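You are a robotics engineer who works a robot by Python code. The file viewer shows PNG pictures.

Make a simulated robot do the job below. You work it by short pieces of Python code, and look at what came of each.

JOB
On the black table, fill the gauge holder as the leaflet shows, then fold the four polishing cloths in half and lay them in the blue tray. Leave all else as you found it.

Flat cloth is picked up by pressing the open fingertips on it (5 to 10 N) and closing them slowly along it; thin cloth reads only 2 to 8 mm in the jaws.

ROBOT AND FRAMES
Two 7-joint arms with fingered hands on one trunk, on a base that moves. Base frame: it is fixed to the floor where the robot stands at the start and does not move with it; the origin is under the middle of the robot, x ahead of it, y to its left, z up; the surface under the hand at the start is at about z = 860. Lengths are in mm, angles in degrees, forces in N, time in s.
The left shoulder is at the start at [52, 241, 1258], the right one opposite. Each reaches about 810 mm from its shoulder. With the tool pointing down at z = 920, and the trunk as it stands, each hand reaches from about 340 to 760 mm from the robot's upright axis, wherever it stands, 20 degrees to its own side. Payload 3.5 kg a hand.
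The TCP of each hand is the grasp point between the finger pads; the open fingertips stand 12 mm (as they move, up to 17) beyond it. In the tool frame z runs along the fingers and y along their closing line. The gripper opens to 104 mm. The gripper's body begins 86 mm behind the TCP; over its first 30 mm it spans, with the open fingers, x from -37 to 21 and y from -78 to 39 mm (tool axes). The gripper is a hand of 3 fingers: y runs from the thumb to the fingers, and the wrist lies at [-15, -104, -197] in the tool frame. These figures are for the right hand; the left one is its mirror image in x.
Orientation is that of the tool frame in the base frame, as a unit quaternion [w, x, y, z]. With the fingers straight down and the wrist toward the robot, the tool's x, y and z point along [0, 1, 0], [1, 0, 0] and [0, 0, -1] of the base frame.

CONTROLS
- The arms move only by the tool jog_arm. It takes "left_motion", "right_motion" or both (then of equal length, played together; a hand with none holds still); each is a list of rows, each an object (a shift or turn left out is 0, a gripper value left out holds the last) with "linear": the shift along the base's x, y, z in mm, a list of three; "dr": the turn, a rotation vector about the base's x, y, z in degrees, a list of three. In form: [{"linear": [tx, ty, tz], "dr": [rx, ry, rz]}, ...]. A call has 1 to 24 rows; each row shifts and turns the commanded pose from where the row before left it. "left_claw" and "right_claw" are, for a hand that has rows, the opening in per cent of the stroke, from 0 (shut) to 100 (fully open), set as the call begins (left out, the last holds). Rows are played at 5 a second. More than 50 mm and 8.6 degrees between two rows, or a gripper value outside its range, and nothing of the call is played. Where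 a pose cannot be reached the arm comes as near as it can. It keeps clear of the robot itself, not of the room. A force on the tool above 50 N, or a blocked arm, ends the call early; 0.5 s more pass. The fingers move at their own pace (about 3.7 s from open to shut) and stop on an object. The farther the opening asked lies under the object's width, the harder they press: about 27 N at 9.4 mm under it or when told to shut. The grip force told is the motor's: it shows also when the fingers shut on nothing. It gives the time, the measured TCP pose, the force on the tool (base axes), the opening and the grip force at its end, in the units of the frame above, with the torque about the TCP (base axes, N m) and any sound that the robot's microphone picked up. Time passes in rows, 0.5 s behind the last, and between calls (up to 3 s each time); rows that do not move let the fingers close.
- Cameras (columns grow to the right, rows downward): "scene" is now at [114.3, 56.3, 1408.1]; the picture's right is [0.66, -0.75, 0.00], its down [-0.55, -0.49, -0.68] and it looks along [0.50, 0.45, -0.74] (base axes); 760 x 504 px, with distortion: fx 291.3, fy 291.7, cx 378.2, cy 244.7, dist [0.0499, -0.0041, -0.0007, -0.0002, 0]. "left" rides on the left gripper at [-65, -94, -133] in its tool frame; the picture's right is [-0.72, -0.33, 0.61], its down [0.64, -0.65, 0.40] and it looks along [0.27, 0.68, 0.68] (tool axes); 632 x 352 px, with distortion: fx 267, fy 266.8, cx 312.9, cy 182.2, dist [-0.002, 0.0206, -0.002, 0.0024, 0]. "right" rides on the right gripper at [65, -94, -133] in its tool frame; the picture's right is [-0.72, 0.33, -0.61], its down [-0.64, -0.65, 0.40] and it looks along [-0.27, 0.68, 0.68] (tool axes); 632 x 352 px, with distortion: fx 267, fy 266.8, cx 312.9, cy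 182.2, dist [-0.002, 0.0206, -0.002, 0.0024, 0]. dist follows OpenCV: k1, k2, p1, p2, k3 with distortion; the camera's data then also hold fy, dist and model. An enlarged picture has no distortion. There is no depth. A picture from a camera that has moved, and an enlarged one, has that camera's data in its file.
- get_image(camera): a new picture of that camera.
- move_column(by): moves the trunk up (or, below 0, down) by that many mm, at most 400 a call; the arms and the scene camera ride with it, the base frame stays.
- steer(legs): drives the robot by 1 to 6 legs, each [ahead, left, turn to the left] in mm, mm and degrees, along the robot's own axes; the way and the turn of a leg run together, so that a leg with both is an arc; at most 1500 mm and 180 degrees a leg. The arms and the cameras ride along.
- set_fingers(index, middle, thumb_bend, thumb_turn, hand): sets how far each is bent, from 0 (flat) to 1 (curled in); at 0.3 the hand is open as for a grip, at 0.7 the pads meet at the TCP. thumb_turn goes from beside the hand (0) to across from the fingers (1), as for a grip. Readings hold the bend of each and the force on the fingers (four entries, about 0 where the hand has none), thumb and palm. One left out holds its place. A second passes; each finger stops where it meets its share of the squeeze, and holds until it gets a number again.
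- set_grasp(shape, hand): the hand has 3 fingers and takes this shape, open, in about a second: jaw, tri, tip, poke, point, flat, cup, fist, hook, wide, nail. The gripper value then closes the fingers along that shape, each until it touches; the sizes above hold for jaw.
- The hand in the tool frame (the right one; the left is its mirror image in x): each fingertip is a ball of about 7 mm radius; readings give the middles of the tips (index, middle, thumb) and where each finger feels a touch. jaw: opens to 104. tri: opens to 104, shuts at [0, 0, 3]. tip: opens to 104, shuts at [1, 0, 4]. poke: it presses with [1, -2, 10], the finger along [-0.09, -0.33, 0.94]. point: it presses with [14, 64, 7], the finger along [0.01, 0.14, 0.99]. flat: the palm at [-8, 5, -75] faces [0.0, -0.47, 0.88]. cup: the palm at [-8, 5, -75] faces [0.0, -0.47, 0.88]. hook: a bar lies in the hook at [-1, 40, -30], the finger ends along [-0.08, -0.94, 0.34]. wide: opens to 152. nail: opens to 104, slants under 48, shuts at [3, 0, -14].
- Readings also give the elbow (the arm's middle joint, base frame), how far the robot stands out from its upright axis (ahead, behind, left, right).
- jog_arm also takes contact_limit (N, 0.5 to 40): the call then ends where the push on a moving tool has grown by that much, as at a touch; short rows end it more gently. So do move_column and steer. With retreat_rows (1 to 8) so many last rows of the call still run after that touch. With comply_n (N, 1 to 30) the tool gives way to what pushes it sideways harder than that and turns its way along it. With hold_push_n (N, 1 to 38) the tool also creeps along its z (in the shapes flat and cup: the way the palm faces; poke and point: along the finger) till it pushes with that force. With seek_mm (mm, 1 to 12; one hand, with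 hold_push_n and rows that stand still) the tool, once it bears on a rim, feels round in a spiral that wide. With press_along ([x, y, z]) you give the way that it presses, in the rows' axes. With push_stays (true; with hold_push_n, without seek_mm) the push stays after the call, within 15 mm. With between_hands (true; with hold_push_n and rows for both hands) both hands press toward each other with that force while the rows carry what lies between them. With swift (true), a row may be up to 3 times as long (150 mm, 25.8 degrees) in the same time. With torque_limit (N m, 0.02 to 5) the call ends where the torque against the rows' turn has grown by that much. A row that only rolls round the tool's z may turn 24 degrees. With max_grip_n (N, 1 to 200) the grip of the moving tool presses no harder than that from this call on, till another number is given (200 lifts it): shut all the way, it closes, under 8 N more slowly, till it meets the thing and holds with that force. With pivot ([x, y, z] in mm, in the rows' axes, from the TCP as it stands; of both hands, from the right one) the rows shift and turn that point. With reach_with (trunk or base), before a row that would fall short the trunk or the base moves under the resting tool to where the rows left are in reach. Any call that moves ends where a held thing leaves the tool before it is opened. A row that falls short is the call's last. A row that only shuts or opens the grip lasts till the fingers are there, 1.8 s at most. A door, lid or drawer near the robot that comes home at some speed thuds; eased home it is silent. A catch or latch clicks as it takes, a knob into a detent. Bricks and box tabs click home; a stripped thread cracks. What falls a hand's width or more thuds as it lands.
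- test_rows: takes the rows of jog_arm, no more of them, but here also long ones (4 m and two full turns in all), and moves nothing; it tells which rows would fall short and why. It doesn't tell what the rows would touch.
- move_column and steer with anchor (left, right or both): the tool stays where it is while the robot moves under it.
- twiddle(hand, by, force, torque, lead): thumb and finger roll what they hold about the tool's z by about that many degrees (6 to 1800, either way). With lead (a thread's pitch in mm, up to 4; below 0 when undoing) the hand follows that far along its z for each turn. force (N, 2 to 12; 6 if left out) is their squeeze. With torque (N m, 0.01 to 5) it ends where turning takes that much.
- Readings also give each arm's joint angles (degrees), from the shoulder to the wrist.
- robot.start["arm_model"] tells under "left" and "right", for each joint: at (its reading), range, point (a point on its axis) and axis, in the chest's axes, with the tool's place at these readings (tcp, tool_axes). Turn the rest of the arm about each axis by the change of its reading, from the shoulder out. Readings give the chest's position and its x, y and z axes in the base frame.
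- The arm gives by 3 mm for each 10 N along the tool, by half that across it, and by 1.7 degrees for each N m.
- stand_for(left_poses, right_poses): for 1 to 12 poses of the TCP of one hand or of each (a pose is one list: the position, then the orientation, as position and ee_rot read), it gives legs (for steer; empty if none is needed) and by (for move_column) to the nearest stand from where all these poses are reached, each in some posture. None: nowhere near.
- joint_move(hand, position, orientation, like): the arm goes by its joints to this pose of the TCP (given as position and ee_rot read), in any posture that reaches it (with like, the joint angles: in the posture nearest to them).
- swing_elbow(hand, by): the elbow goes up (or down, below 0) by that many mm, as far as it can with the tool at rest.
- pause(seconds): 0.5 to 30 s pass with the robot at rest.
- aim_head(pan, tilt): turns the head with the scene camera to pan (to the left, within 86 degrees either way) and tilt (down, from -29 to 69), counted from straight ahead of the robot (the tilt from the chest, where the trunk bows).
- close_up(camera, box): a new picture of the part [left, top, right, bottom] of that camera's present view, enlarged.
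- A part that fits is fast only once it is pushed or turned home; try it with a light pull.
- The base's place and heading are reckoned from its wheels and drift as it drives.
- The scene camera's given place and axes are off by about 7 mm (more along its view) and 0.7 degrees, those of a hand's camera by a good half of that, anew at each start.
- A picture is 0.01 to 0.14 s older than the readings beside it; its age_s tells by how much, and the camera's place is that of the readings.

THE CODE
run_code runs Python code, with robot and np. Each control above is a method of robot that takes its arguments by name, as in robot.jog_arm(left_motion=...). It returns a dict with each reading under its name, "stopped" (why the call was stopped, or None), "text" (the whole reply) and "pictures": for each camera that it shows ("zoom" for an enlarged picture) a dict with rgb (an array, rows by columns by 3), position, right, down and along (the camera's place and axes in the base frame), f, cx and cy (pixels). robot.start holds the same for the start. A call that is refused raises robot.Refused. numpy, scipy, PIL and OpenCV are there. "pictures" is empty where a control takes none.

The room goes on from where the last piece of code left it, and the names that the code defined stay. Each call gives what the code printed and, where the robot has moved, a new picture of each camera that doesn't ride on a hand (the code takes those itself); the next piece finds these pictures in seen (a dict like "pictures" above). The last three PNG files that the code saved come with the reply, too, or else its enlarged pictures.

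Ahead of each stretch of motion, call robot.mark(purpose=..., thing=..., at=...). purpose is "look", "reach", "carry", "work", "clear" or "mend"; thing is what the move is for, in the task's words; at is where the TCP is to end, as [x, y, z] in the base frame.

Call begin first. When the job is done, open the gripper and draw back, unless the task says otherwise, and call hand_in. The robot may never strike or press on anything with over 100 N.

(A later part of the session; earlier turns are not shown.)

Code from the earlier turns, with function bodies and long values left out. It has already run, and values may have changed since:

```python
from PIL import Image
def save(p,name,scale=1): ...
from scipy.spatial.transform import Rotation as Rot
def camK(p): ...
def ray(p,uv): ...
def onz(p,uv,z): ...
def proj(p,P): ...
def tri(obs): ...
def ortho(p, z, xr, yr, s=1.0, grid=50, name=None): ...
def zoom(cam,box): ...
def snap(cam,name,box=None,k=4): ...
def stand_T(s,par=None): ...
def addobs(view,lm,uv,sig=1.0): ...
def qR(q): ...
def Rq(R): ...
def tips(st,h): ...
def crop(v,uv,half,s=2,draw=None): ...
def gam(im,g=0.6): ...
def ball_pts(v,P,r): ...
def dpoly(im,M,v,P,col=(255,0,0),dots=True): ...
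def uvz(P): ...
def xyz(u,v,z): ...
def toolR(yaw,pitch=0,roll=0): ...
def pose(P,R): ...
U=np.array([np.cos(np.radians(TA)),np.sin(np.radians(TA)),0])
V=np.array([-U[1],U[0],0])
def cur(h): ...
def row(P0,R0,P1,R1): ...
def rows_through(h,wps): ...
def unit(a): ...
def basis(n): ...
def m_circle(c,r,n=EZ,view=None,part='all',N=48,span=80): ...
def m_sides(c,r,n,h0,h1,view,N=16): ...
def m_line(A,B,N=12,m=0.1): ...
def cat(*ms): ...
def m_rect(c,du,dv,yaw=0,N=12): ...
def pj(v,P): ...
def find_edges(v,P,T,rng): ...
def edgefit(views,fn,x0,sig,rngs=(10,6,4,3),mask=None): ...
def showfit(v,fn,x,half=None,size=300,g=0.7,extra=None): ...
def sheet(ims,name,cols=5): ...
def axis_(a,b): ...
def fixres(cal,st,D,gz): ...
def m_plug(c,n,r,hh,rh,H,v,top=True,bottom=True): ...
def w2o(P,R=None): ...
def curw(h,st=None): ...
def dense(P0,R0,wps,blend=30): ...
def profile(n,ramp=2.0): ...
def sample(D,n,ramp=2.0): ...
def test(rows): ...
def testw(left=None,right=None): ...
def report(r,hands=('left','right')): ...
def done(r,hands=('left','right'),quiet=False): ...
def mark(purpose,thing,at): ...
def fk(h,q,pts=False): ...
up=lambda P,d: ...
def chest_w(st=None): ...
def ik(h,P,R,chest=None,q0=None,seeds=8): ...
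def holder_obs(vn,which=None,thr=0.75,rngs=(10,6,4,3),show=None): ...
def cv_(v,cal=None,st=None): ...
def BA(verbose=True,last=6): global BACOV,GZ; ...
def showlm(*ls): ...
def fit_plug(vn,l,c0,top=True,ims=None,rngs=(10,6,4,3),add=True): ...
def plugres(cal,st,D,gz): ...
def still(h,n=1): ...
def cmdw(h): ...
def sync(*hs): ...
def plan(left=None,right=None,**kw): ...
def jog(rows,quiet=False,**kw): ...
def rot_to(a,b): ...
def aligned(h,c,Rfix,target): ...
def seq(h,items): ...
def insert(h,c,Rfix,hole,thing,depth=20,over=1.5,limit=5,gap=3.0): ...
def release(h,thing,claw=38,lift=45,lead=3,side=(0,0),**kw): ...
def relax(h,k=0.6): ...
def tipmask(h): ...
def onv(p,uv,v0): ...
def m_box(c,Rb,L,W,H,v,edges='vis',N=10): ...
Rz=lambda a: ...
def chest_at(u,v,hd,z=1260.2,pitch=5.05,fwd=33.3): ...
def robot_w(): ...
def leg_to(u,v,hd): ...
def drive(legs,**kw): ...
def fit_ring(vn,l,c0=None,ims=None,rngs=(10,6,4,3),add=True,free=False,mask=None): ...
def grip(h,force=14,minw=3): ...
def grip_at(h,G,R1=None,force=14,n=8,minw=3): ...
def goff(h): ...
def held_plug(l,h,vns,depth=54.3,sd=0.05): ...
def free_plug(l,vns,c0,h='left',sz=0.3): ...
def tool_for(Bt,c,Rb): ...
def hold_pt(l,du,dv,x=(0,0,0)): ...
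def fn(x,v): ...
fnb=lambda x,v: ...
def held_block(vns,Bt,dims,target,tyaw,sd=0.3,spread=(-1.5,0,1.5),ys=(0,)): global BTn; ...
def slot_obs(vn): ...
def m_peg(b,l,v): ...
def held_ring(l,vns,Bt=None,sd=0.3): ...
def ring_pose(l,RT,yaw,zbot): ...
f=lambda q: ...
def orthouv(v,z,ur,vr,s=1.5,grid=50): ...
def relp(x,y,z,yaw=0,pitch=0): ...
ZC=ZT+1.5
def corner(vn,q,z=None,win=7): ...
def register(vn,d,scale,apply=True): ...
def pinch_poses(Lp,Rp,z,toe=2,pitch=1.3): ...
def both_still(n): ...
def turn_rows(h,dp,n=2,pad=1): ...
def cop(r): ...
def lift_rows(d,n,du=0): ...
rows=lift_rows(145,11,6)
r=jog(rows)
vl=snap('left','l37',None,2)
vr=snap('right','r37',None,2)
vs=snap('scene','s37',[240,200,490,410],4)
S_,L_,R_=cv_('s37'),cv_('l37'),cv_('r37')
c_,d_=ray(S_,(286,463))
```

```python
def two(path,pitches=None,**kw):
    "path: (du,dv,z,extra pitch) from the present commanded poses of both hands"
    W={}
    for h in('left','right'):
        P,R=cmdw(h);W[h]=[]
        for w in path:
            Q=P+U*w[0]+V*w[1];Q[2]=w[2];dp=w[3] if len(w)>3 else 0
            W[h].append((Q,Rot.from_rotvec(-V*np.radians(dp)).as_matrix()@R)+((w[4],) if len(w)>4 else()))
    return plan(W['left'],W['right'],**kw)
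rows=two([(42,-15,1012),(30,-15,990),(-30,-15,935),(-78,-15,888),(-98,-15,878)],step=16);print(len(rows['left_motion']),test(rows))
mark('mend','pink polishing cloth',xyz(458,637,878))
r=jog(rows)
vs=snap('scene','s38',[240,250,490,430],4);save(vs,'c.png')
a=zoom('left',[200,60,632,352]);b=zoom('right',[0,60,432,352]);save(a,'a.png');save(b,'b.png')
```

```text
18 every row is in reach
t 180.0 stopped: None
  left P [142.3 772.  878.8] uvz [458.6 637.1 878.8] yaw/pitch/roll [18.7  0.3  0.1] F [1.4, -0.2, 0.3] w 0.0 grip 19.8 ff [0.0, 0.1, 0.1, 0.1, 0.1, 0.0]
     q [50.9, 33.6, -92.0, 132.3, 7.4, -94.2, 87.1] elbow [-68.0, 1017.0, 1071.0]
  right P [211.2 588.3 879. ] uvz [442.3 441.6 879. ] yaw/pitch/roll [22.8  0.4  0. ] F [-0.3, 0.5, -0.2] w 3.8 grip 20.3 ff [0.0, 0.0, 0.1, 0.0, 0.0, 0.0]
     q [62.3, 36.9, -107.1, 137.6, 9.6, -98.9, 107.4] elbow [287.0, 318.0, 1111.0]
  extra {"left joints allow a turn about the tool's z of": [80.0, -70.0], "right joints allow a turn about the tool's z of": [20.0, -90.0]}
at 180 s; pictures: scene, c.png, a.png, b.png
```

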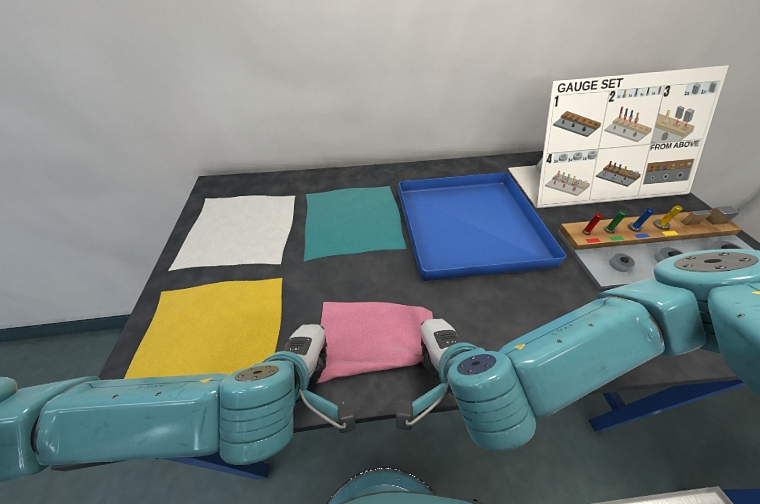

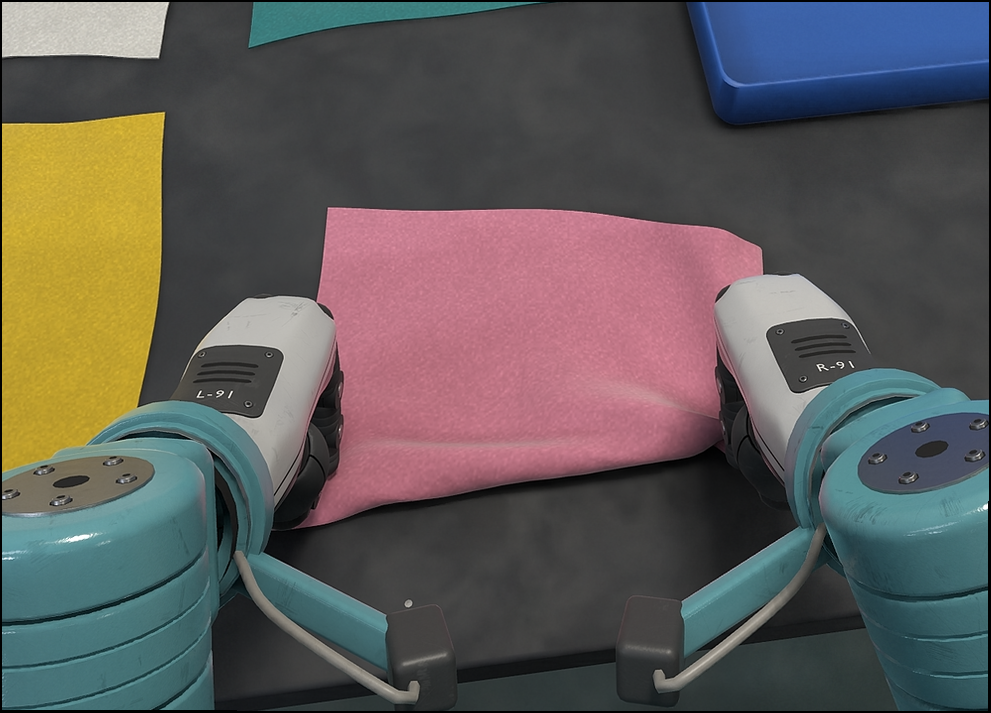

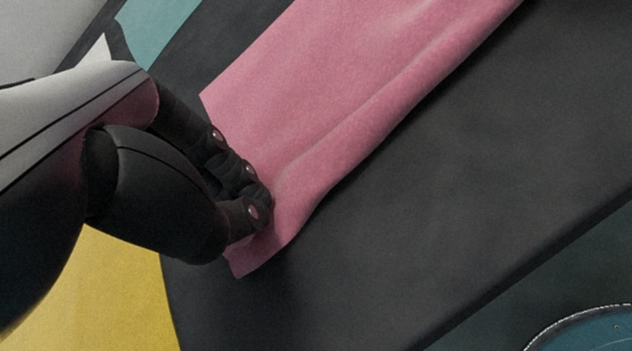

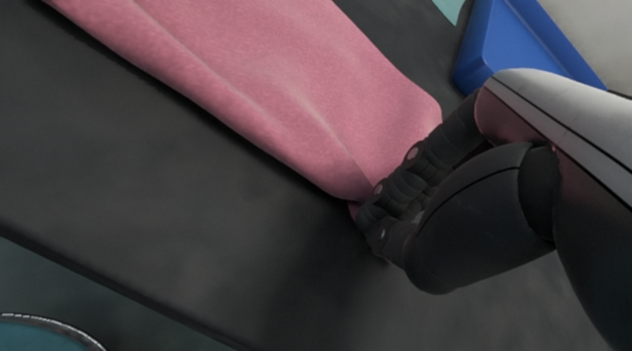

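```python
r=jog(two([(0,0,900),(25,0,925)],step=18,lead=3),left_claw=28,right_claw=28)
vs=snap('scene','s39',[240,250,490,430],5);Image.fromarray(orthouv('s39',ZC,(370,680),(340,740),3)).save('c.png')
vl=snap('left','l39',None,2);vr=snap('right','r39',None,2);save(vl,'a.png');save(vr,'b.png')
```

```text
t 182.9 stopped: None
  left P [164.1 782.9 925.4] uvz [483.  637.7 925.4] yaw/pitch/roll [18.6  0.3  0.2] F [0.0, -0.4, -0.3] w 25.9 grip 0.1 ff [0.0, 0.0, 0.0, 0.0, 0.0, 0.1]
     q [56.8, 33.4, -85.9, 134.7, 17.3, -97.5, 84.2] elbow [-49.0, 1024.0, 1093.0]
  right P [234.2 599.5 926.2] uvz [467.9 441.9 926.2] yaw/pitch/roll [22.8  0.4  0. ] F [-0.6, 0.2, -0.8] w 29.3 grip 0.0 ff [0.0, 0.0, 0.0, 0.0, 0.0, 0.0]
     q [68.8, 37.9, -100.4, 140.4, 20.3, -100.3, 104.2] elbow [302.0, 321.0, 1140.0]
  extra {"left joints allow a turn about the tool's z of": [260.0, -20.0], "right joints allow a turn about the tool's z of": [60.0, -80.0]}
at 183 s; pictures: scene, c.png, a.png, b.png
```

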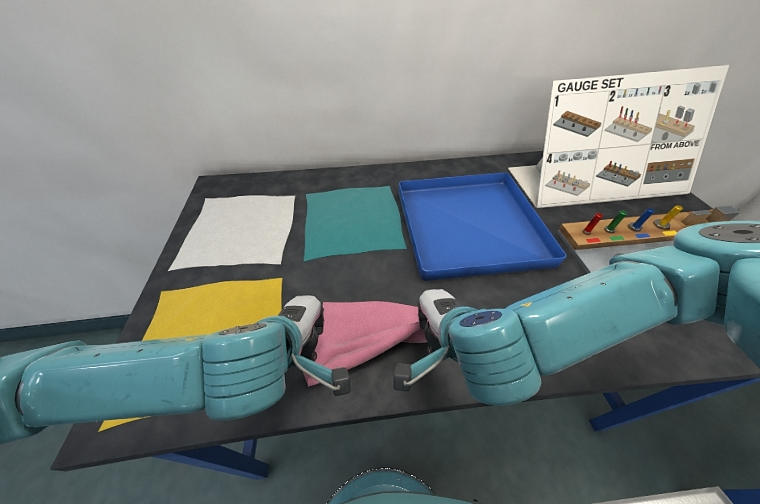

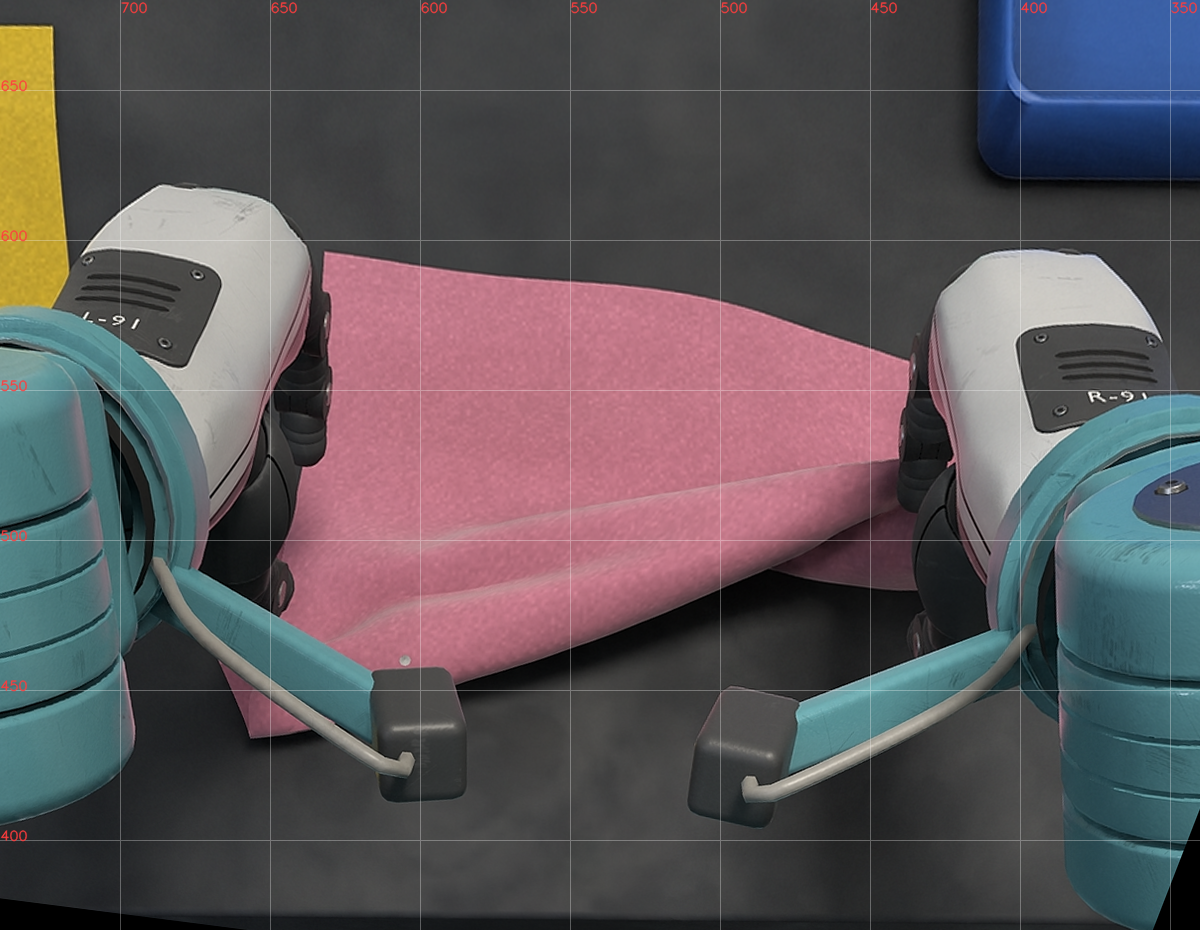

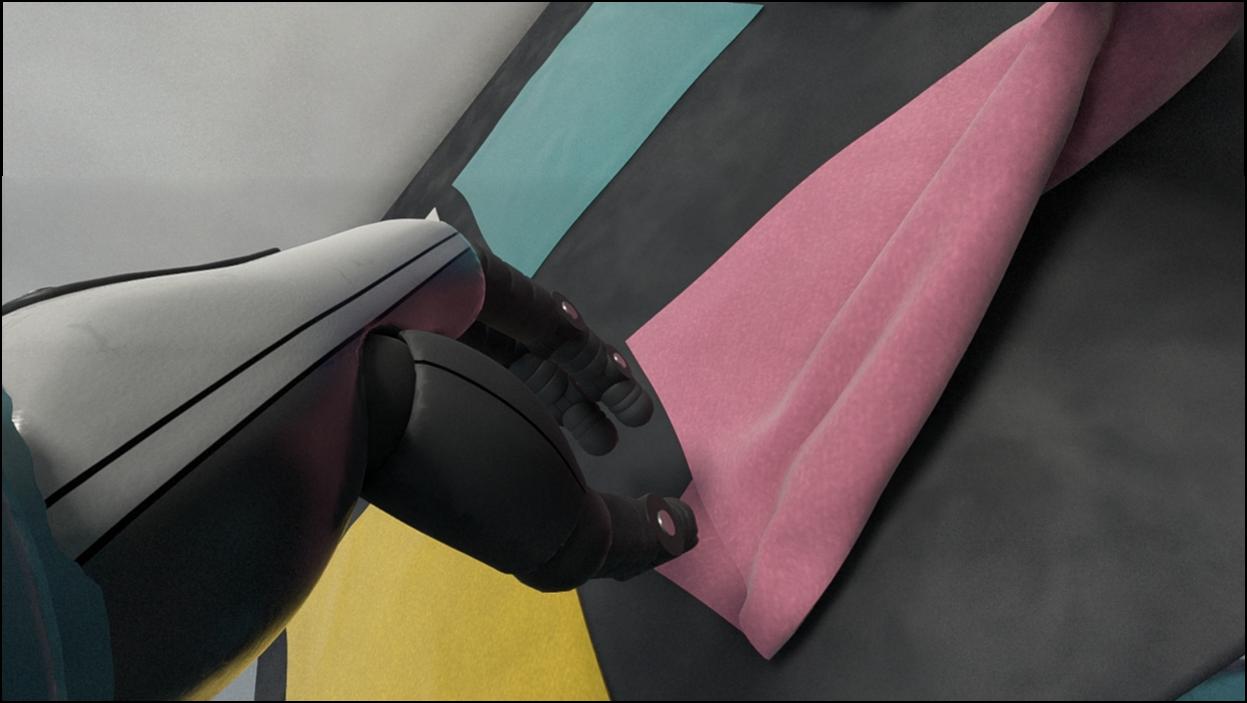

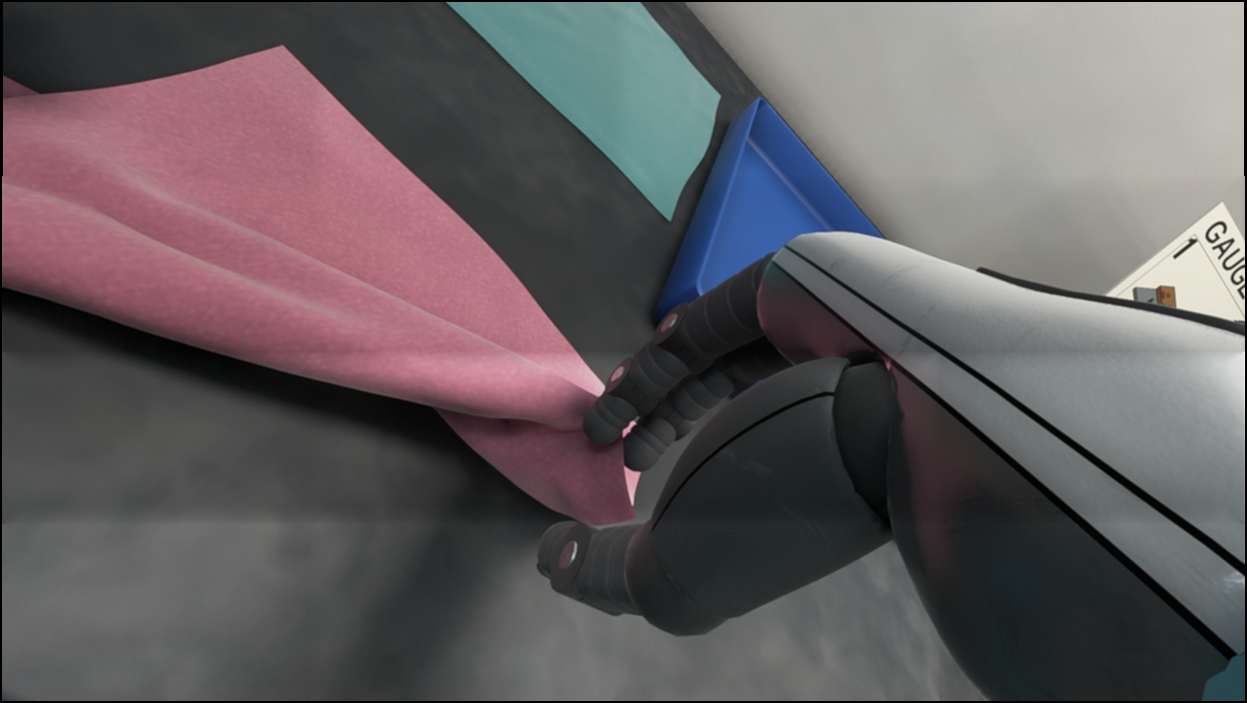

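```python
print(r['right_fingertips'],r['right_bend'])
a=zoom('right',[262,175,372,245]);b=zoom('scene',[385,280,475,365]);Image.fromarray(gam(a['rgb'],.5)).resize((1264,704)).save('a.png');Image.fromarray(gam(b['rgb'],.7)).save('b.png')
```

```text
[[5.6, 21.4, 4.2], [-10.2, 22.3, 4.6], [0.1, -23.4, 2.8]] [0.59, 0.59, 0.59, 1.0]
at 183 s; pictures: a.png, b.png
```

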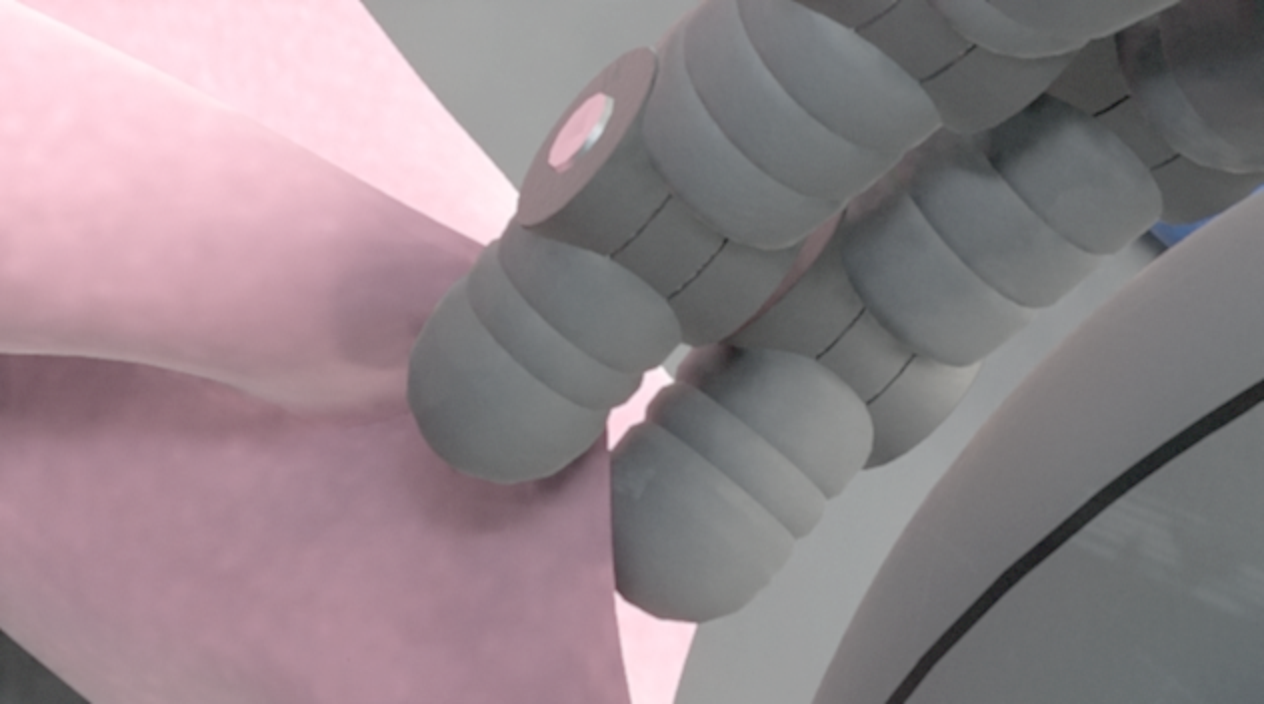

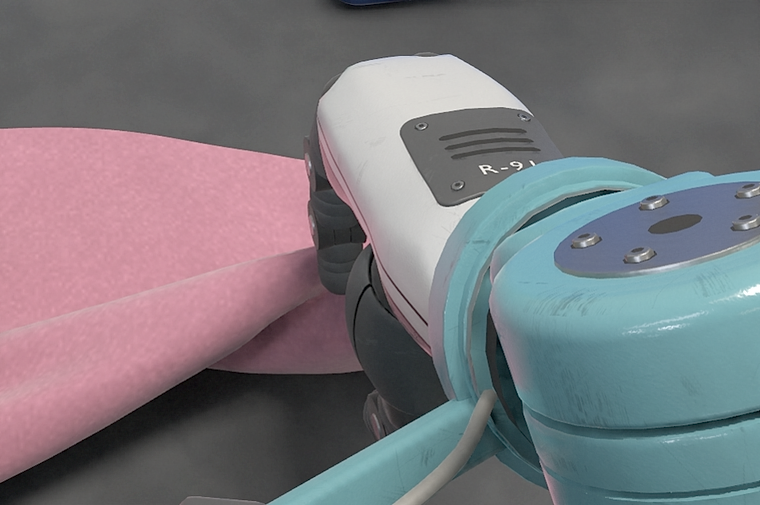

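```python
P,R=cmdw('right');T=P-U*32;T[2]=886
mark('mend','pink polishing cloth',T)
r=jog(plan(right=[(T,R)],step=20))
r=done(robot.set_fingers(index=0.68,middle=0.42,hand='right'),['right']);print(r['right_fingertips'],r['right_bend'])
a=zoom('right',[200,130,432,300]);b=zoom('scene',[300,270,490,400])
```

```text
t 184.2 stopped: None
  right P [205.2 585.4 886.8] uvz [435.7 441.5 886.8] yaw/pitch/roll [22.6  0.5  0.1] F [-0.3, -0.2, 0.2] w 29.2 grip 0.1 ff [0.0, 0.0, 0.0, 0.0, 0.0, 0.0]
     q [63.0, 36.6, -107.5, 139.7, 10.2, -101.1, 108.2] elbow [289.0, 320.0, 1113.0]
  extra {"right joints allow a turn about the tool's z of": [50.0, -90.0]}
t 185.2 stopped: None
  right P [205.2 585.2 886.8] uvz [435.6 441.4 886.8] yaw/pitch/roll [22.6  0.5  0.1] F [-0.2, 0.1, 0.3] w 18.2 grip 0.0 ff [0.0, 0.1, 0.0, 0.1, 0.0, 0.0]
     q [63.0, 36.6, -107.5, 139.7, 10.2, -101.1, 108.2] elbow [289.0, 320.0, 1113.0]
  extra {'left_mean force': [0.18, -0.53, -0.47], 'right_mean force': [-0.22, 0.1, 0.1]}
[[6.0, 10.2, 4.7], [-11.2, 43.8, 3.6], [0.1, -23.4, 2.8]] [0.68, 0.42, 0.58, 1.0]
at 185 s; pictures: scene, 821_zoom.png, 822_zoom.png
```

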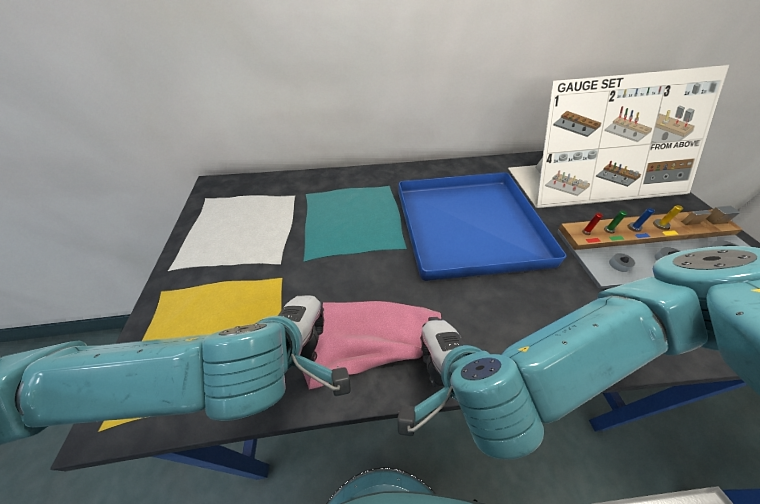

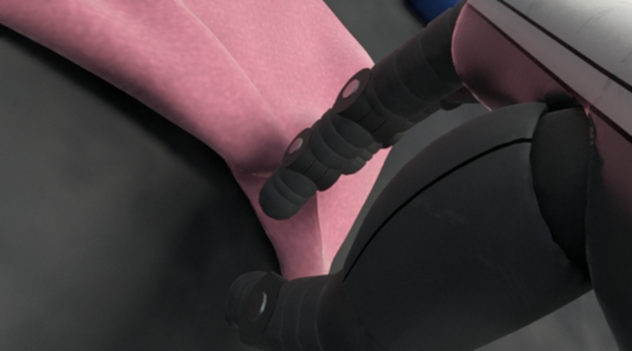

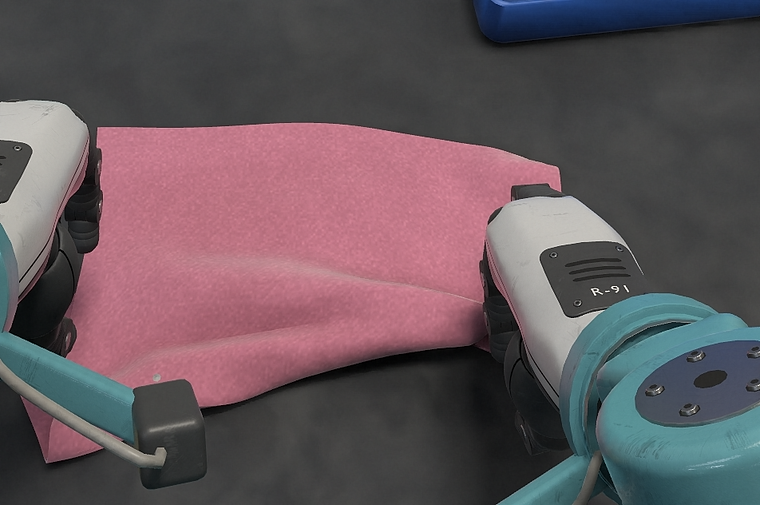

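```python
P,R=cmdw('right');T=P+U*8;T[2]=930
r=jog(plan(right=[(T,R)],step=22))
vs=snap('scene','s40',[240,250,490,430],5);Image.fromarray(orthouv('s40',ZC,(370,680),(340,740),3)).save('c.png')
vr=snap('right','r40',None,2);save(vr,'b.png')
```

```text
t 186.5 stopped: None
  right P [212.2 589.1 924.6] uvz [443.7 441.9 924.6] yaw/pitch/roll [22.6  0.4  0. ] F [-0.4, 0.9, -0.2] w 18.2 grip 0.0 ff [0.1, 0.1, 0.0, 0.0, 0.0, 0.1]
     q [67.0, 36.8, -102.7, 143.8, 17.5, -104.4, 106.9] elbow [298.0, 324.0, 1131.0]
  extra {'right hand out of reach, approached as far as the arm can': 'row 4 (row 4: joint 4 at its end (1 is at the shoulder); short by 6.0 mm and 0.0 degrees)', "right joints allow a turn about the tool's z of": [10.0, 0.0]}
   sync right [ 0.  -0.9  5.4]
at 187 s; pictures: scene, c.png, b.png
```

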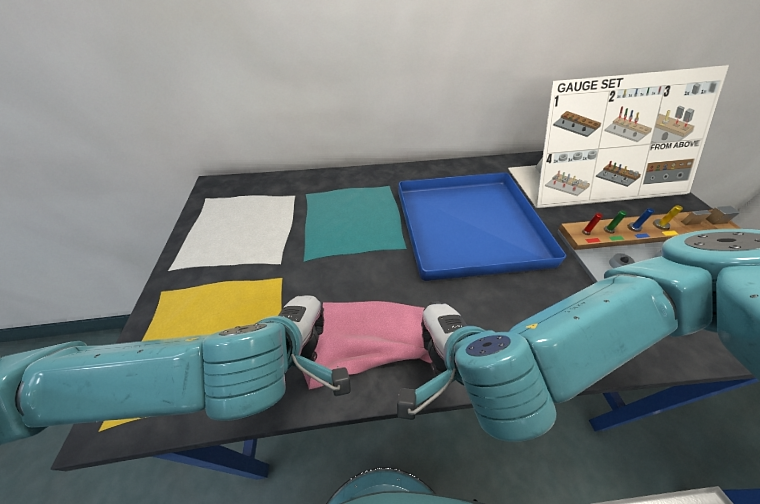

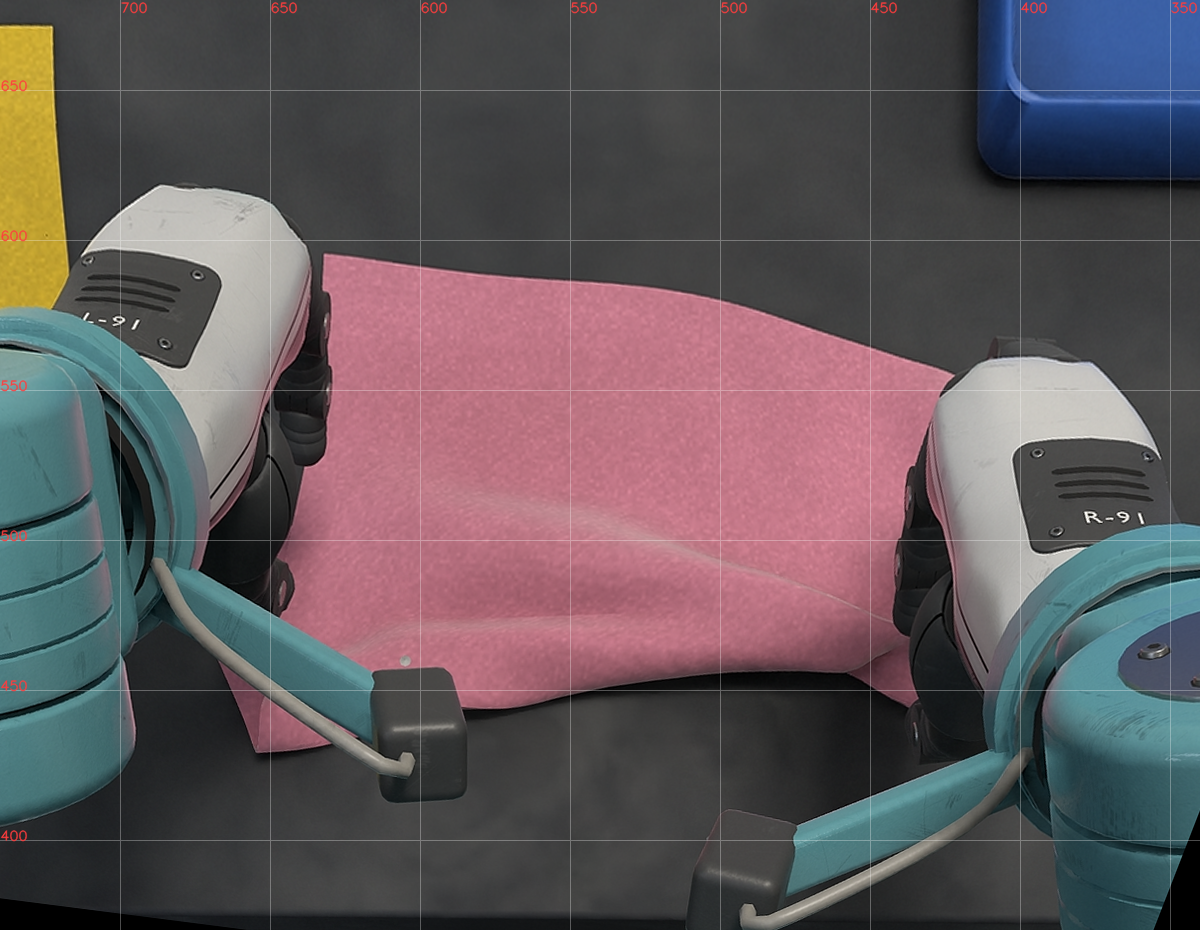

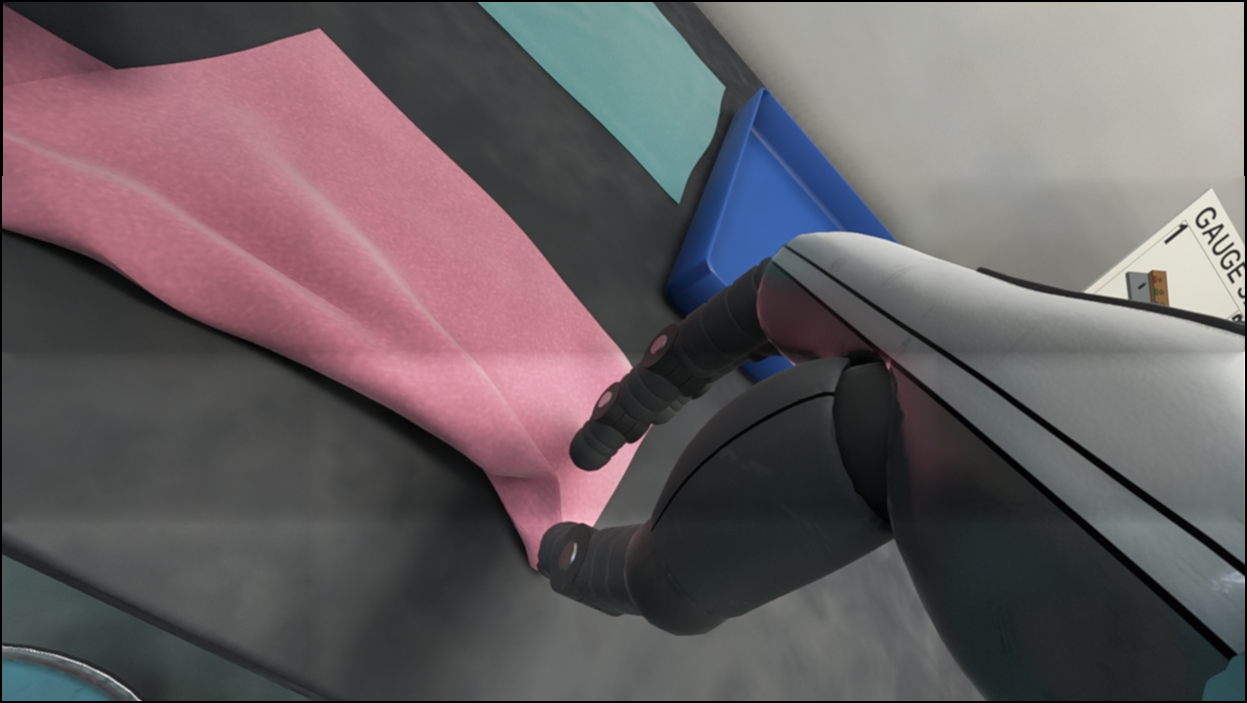

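```python
A=orthouv('l39',ZC+1,(440,640),(540,740),3.5);B=orthouv('r40',ZC+1,(420,620),(340,540),3.5)
Image.fromarray(np.hstack([A,B])).save('a.png')
import glob
f=sorted(glob.glob('822_zoom.png'));print(f)
z=dict(rgb=np.array(Image.open('822_zoom.png').convert('RGB')));zz=zoom('scene',[300,270,490,400]);v=cv_('s40');v.update(rgb=z['rgb'],f=zz['f'],cx=zz['cx'],cy=zz['cy'])
Image.fromarray(orthouv(v,ZC+1,(420,620),(340,660),3.5)).save('b.png')
```

```text
[]
Traceback (most recent call last):
  File "code100", line 6, in <module>
    z=dict(rgb=np.array(Image.open('822_zoom.png').convert('RGB')));zz=zoom('scene',[300,270,490,400]);v=cv_('s40');v.update(rgb=z['rgb'],f=zz['f'],cx=zz['cx'],cy=zz['cy'])
                        ~~~~~~~~~~^^^^^^^^^^^^^^^^
FileNotFoundError: [Errno 2] No such file or directory: '822_zoom.png'
at 187 s; pictures: a.png
```

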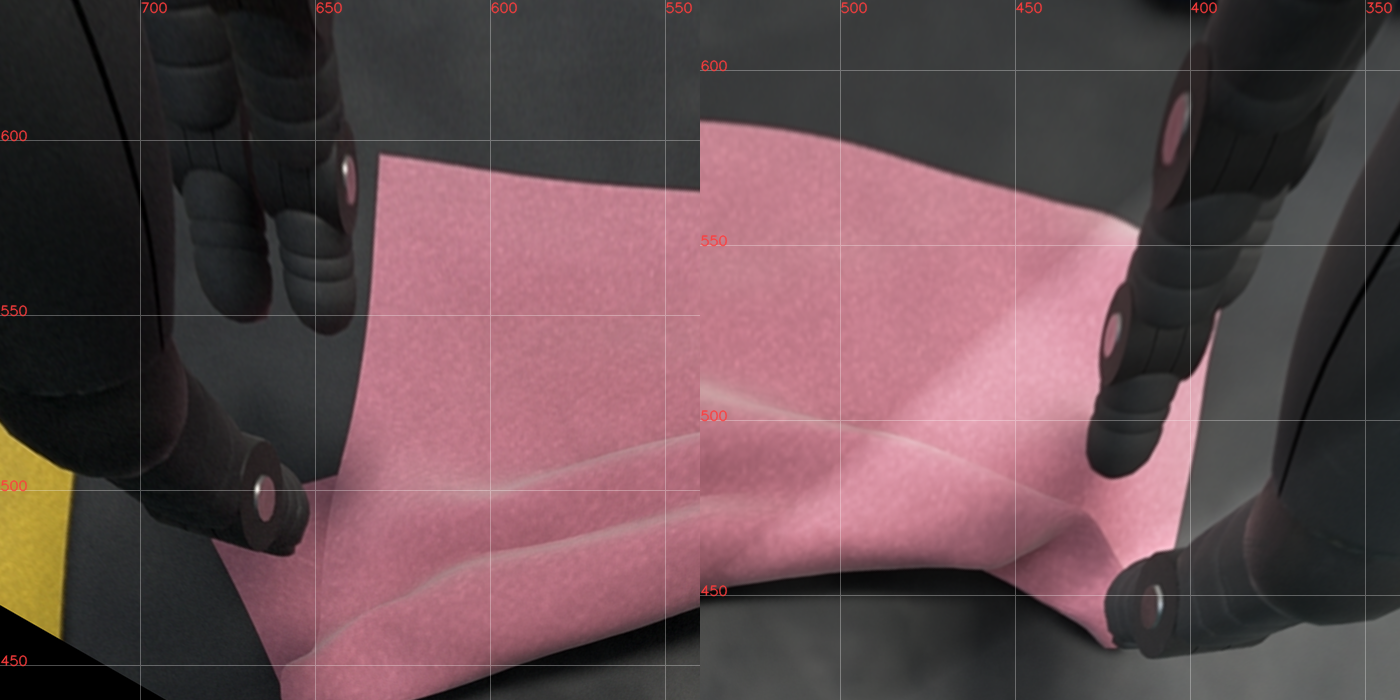

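```python
zz=zoom('scene',[300,270,490,400]);v=cv_('s40');v.update(f=zz['f'],cx=zz['cx'],cy=zz['cy']);print(uvz(onz(v,np.array([[559,167],[562,193],[500,151]]),ZC+1)))
sync()
gl,gr=pinch_poses((560,608),(519,414),877,toe=0,pitch=0.35)
rows=plan([(up(gl[0],38),gl[1],25),gl],[(up(gr[0],38),gr[1],25),gr],step=24);print(len(rows['left_motion']),test(rows))
mark('reach','pink polishing cloth',up(gl[0],-4))
r=jog(rows,left_claw=33,right_claw=33)
r=jog(both_still(4),hold_push_n=8);cop(r);print(r['left_fingertips'],r['right_fingertips'])
a=zoom('left',[250,150,460,320]);b=zoom('right',[172,150,382,320])
```

```text
[[540.  392.8 863.1]
 [525.4 395.2 863.1]
 [553.1 421.1 863.1]]
7 every row is in reach
t 188.3 stopped: None
  left P [248.1 787.4 876.8] uvz [560.8 605.9 876.8] yaw/pitch/roll [13.4  0.4 -0.1] F [0.0, -0.7, 0.5] w 31.1 grip 0.2 ff [0.0, 0.0, 0.1, 0.0, 0.0, 0.0]
     q [58.4, 27.9, -86.2, 112.3, 19.1, -78.2, 75.2] elbow [-25.0, 1007.0, 1092.0]
  right P [292.2 596.9 876.9] uvz [519.3 414.8 876.9] yaw/pitch/roll [13.3  0.5 -0.3] F [0.2, 0.3, 0.3] w 33.3 grip 0.0 ff [0.0, 0.0, 0.0, 0.0, 0.0, 0.1]
     q [66.0, 39.5, -100.4, 126.5, 18.1, -92.0, 106.3] elbow [296.0, 310.0, 1131.0]
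  extra {"left joints allow a turn about the tool's z of": [60.0, -110.0], "right joints allow a turn about the tool's z of": [70.0, -80.0]}
t 189.7 stopped: None
  left P [248.5 787.6 872.3] uvz [561.3 605.9 872.3] yaw/pitch/roll [13.6  0.7 -0.2] F [-0.5, 0.2, 7.0] w 35.6 grip 0.0 ff [0.1, 0.0, 0.1, 0.1, 0.0, 0.0]
     q [57.8, 27.8, -86.3, 111.6, 18.2, -77.5, 75.3] elbow [-26.0, 1006.0, 1089.0]
  right P [292.1 597.8 872.2] uvz [519.6 415.6 872.2] yaw/pitch/roll [13.4  0.6 -0.1] F [-0.4, -1.1, 7.9] w 35.1 grip 0.2 ff [0.0, 0.0, 0.0, 0.1, 0.0, 0.1]
     q [65.3, 39.4, -100.5, 125.7, 17.4, -91.2, 106.3] elbow [295.0, 310.0, 1128.0]
  extra {'left_mean force': [-0.27, -0.11, 5.46], 'right_mean force': [-0.21, -0.27, 5.19], "left joints allow a turn about the tool's z of": [60.0, -110.0], "right joints allow a turn about the tool's z of": [70.0, -80.0]}
   sync left [-1.3  0.3  4.7]
   sync right [ 0.4 -0.4  4.8]
left F tool [ 0.3 -0.4 -7. ] T tool [-0.0, 0.13, -0.11] centre of push x,y [19.  0.]
right F tool [-1.  -0.5 -7.9] T tool [0.06, -0.09, 0.07] centre of push x,y [-11.  -8.]
[[-5.4, 24.3, 3.4], [10.3, 24.5, 3.5], [0.0, -26.4, 1.8]] [[6.2, 24.2, 4.8], [-11.1, 23.9, 4.4], [-1.0, -24.3, 2.9]]
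at 190 s; pictures: scene, 841_zoom.png, 845_zoom.png, 846_zoom.png
```

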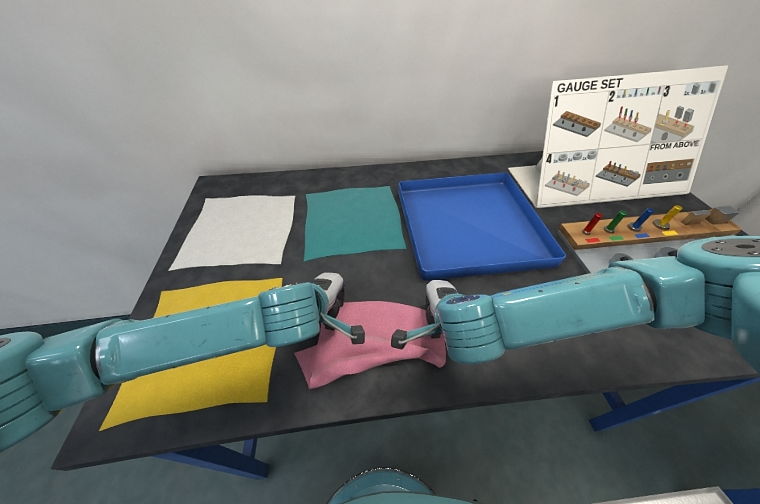

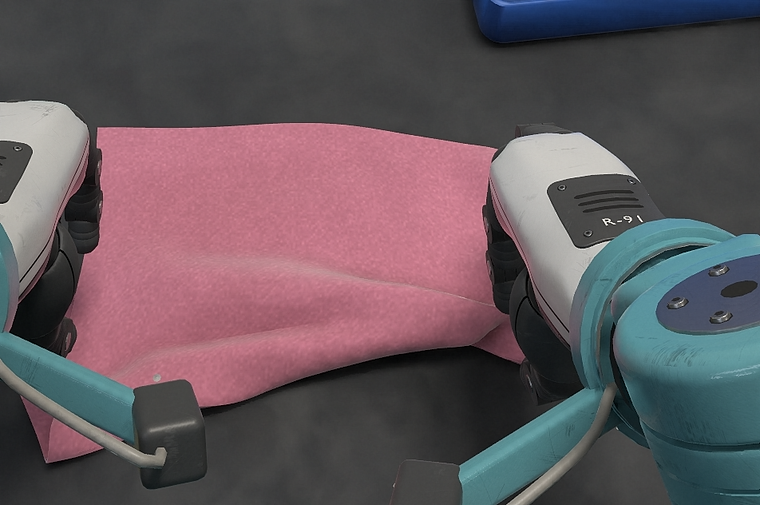

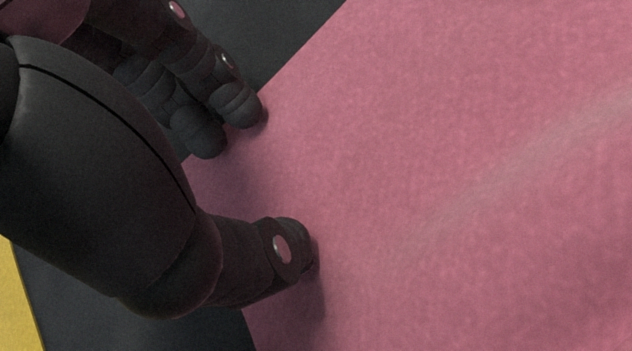

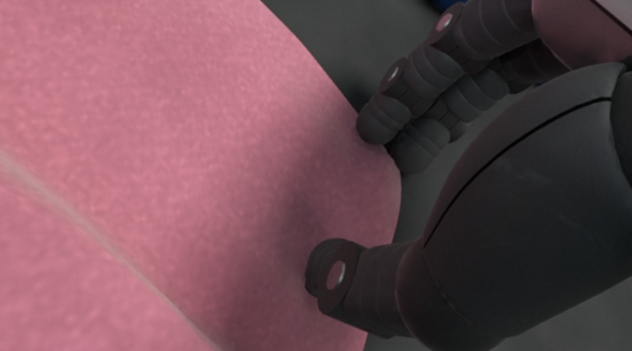

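```python
v=snap('scene','s41',[200,100,600,420],4);save(cv_('s41'),'a.png',0.8)
v=snap('right','r41',None,2);save(cv_('r41'),'b.png',1)
v=snap('left','l41',None,2);save(cv_('l41'),'c.png',1)
```

```text
at 190 s; pictures: a.png, b.png, c.png
```

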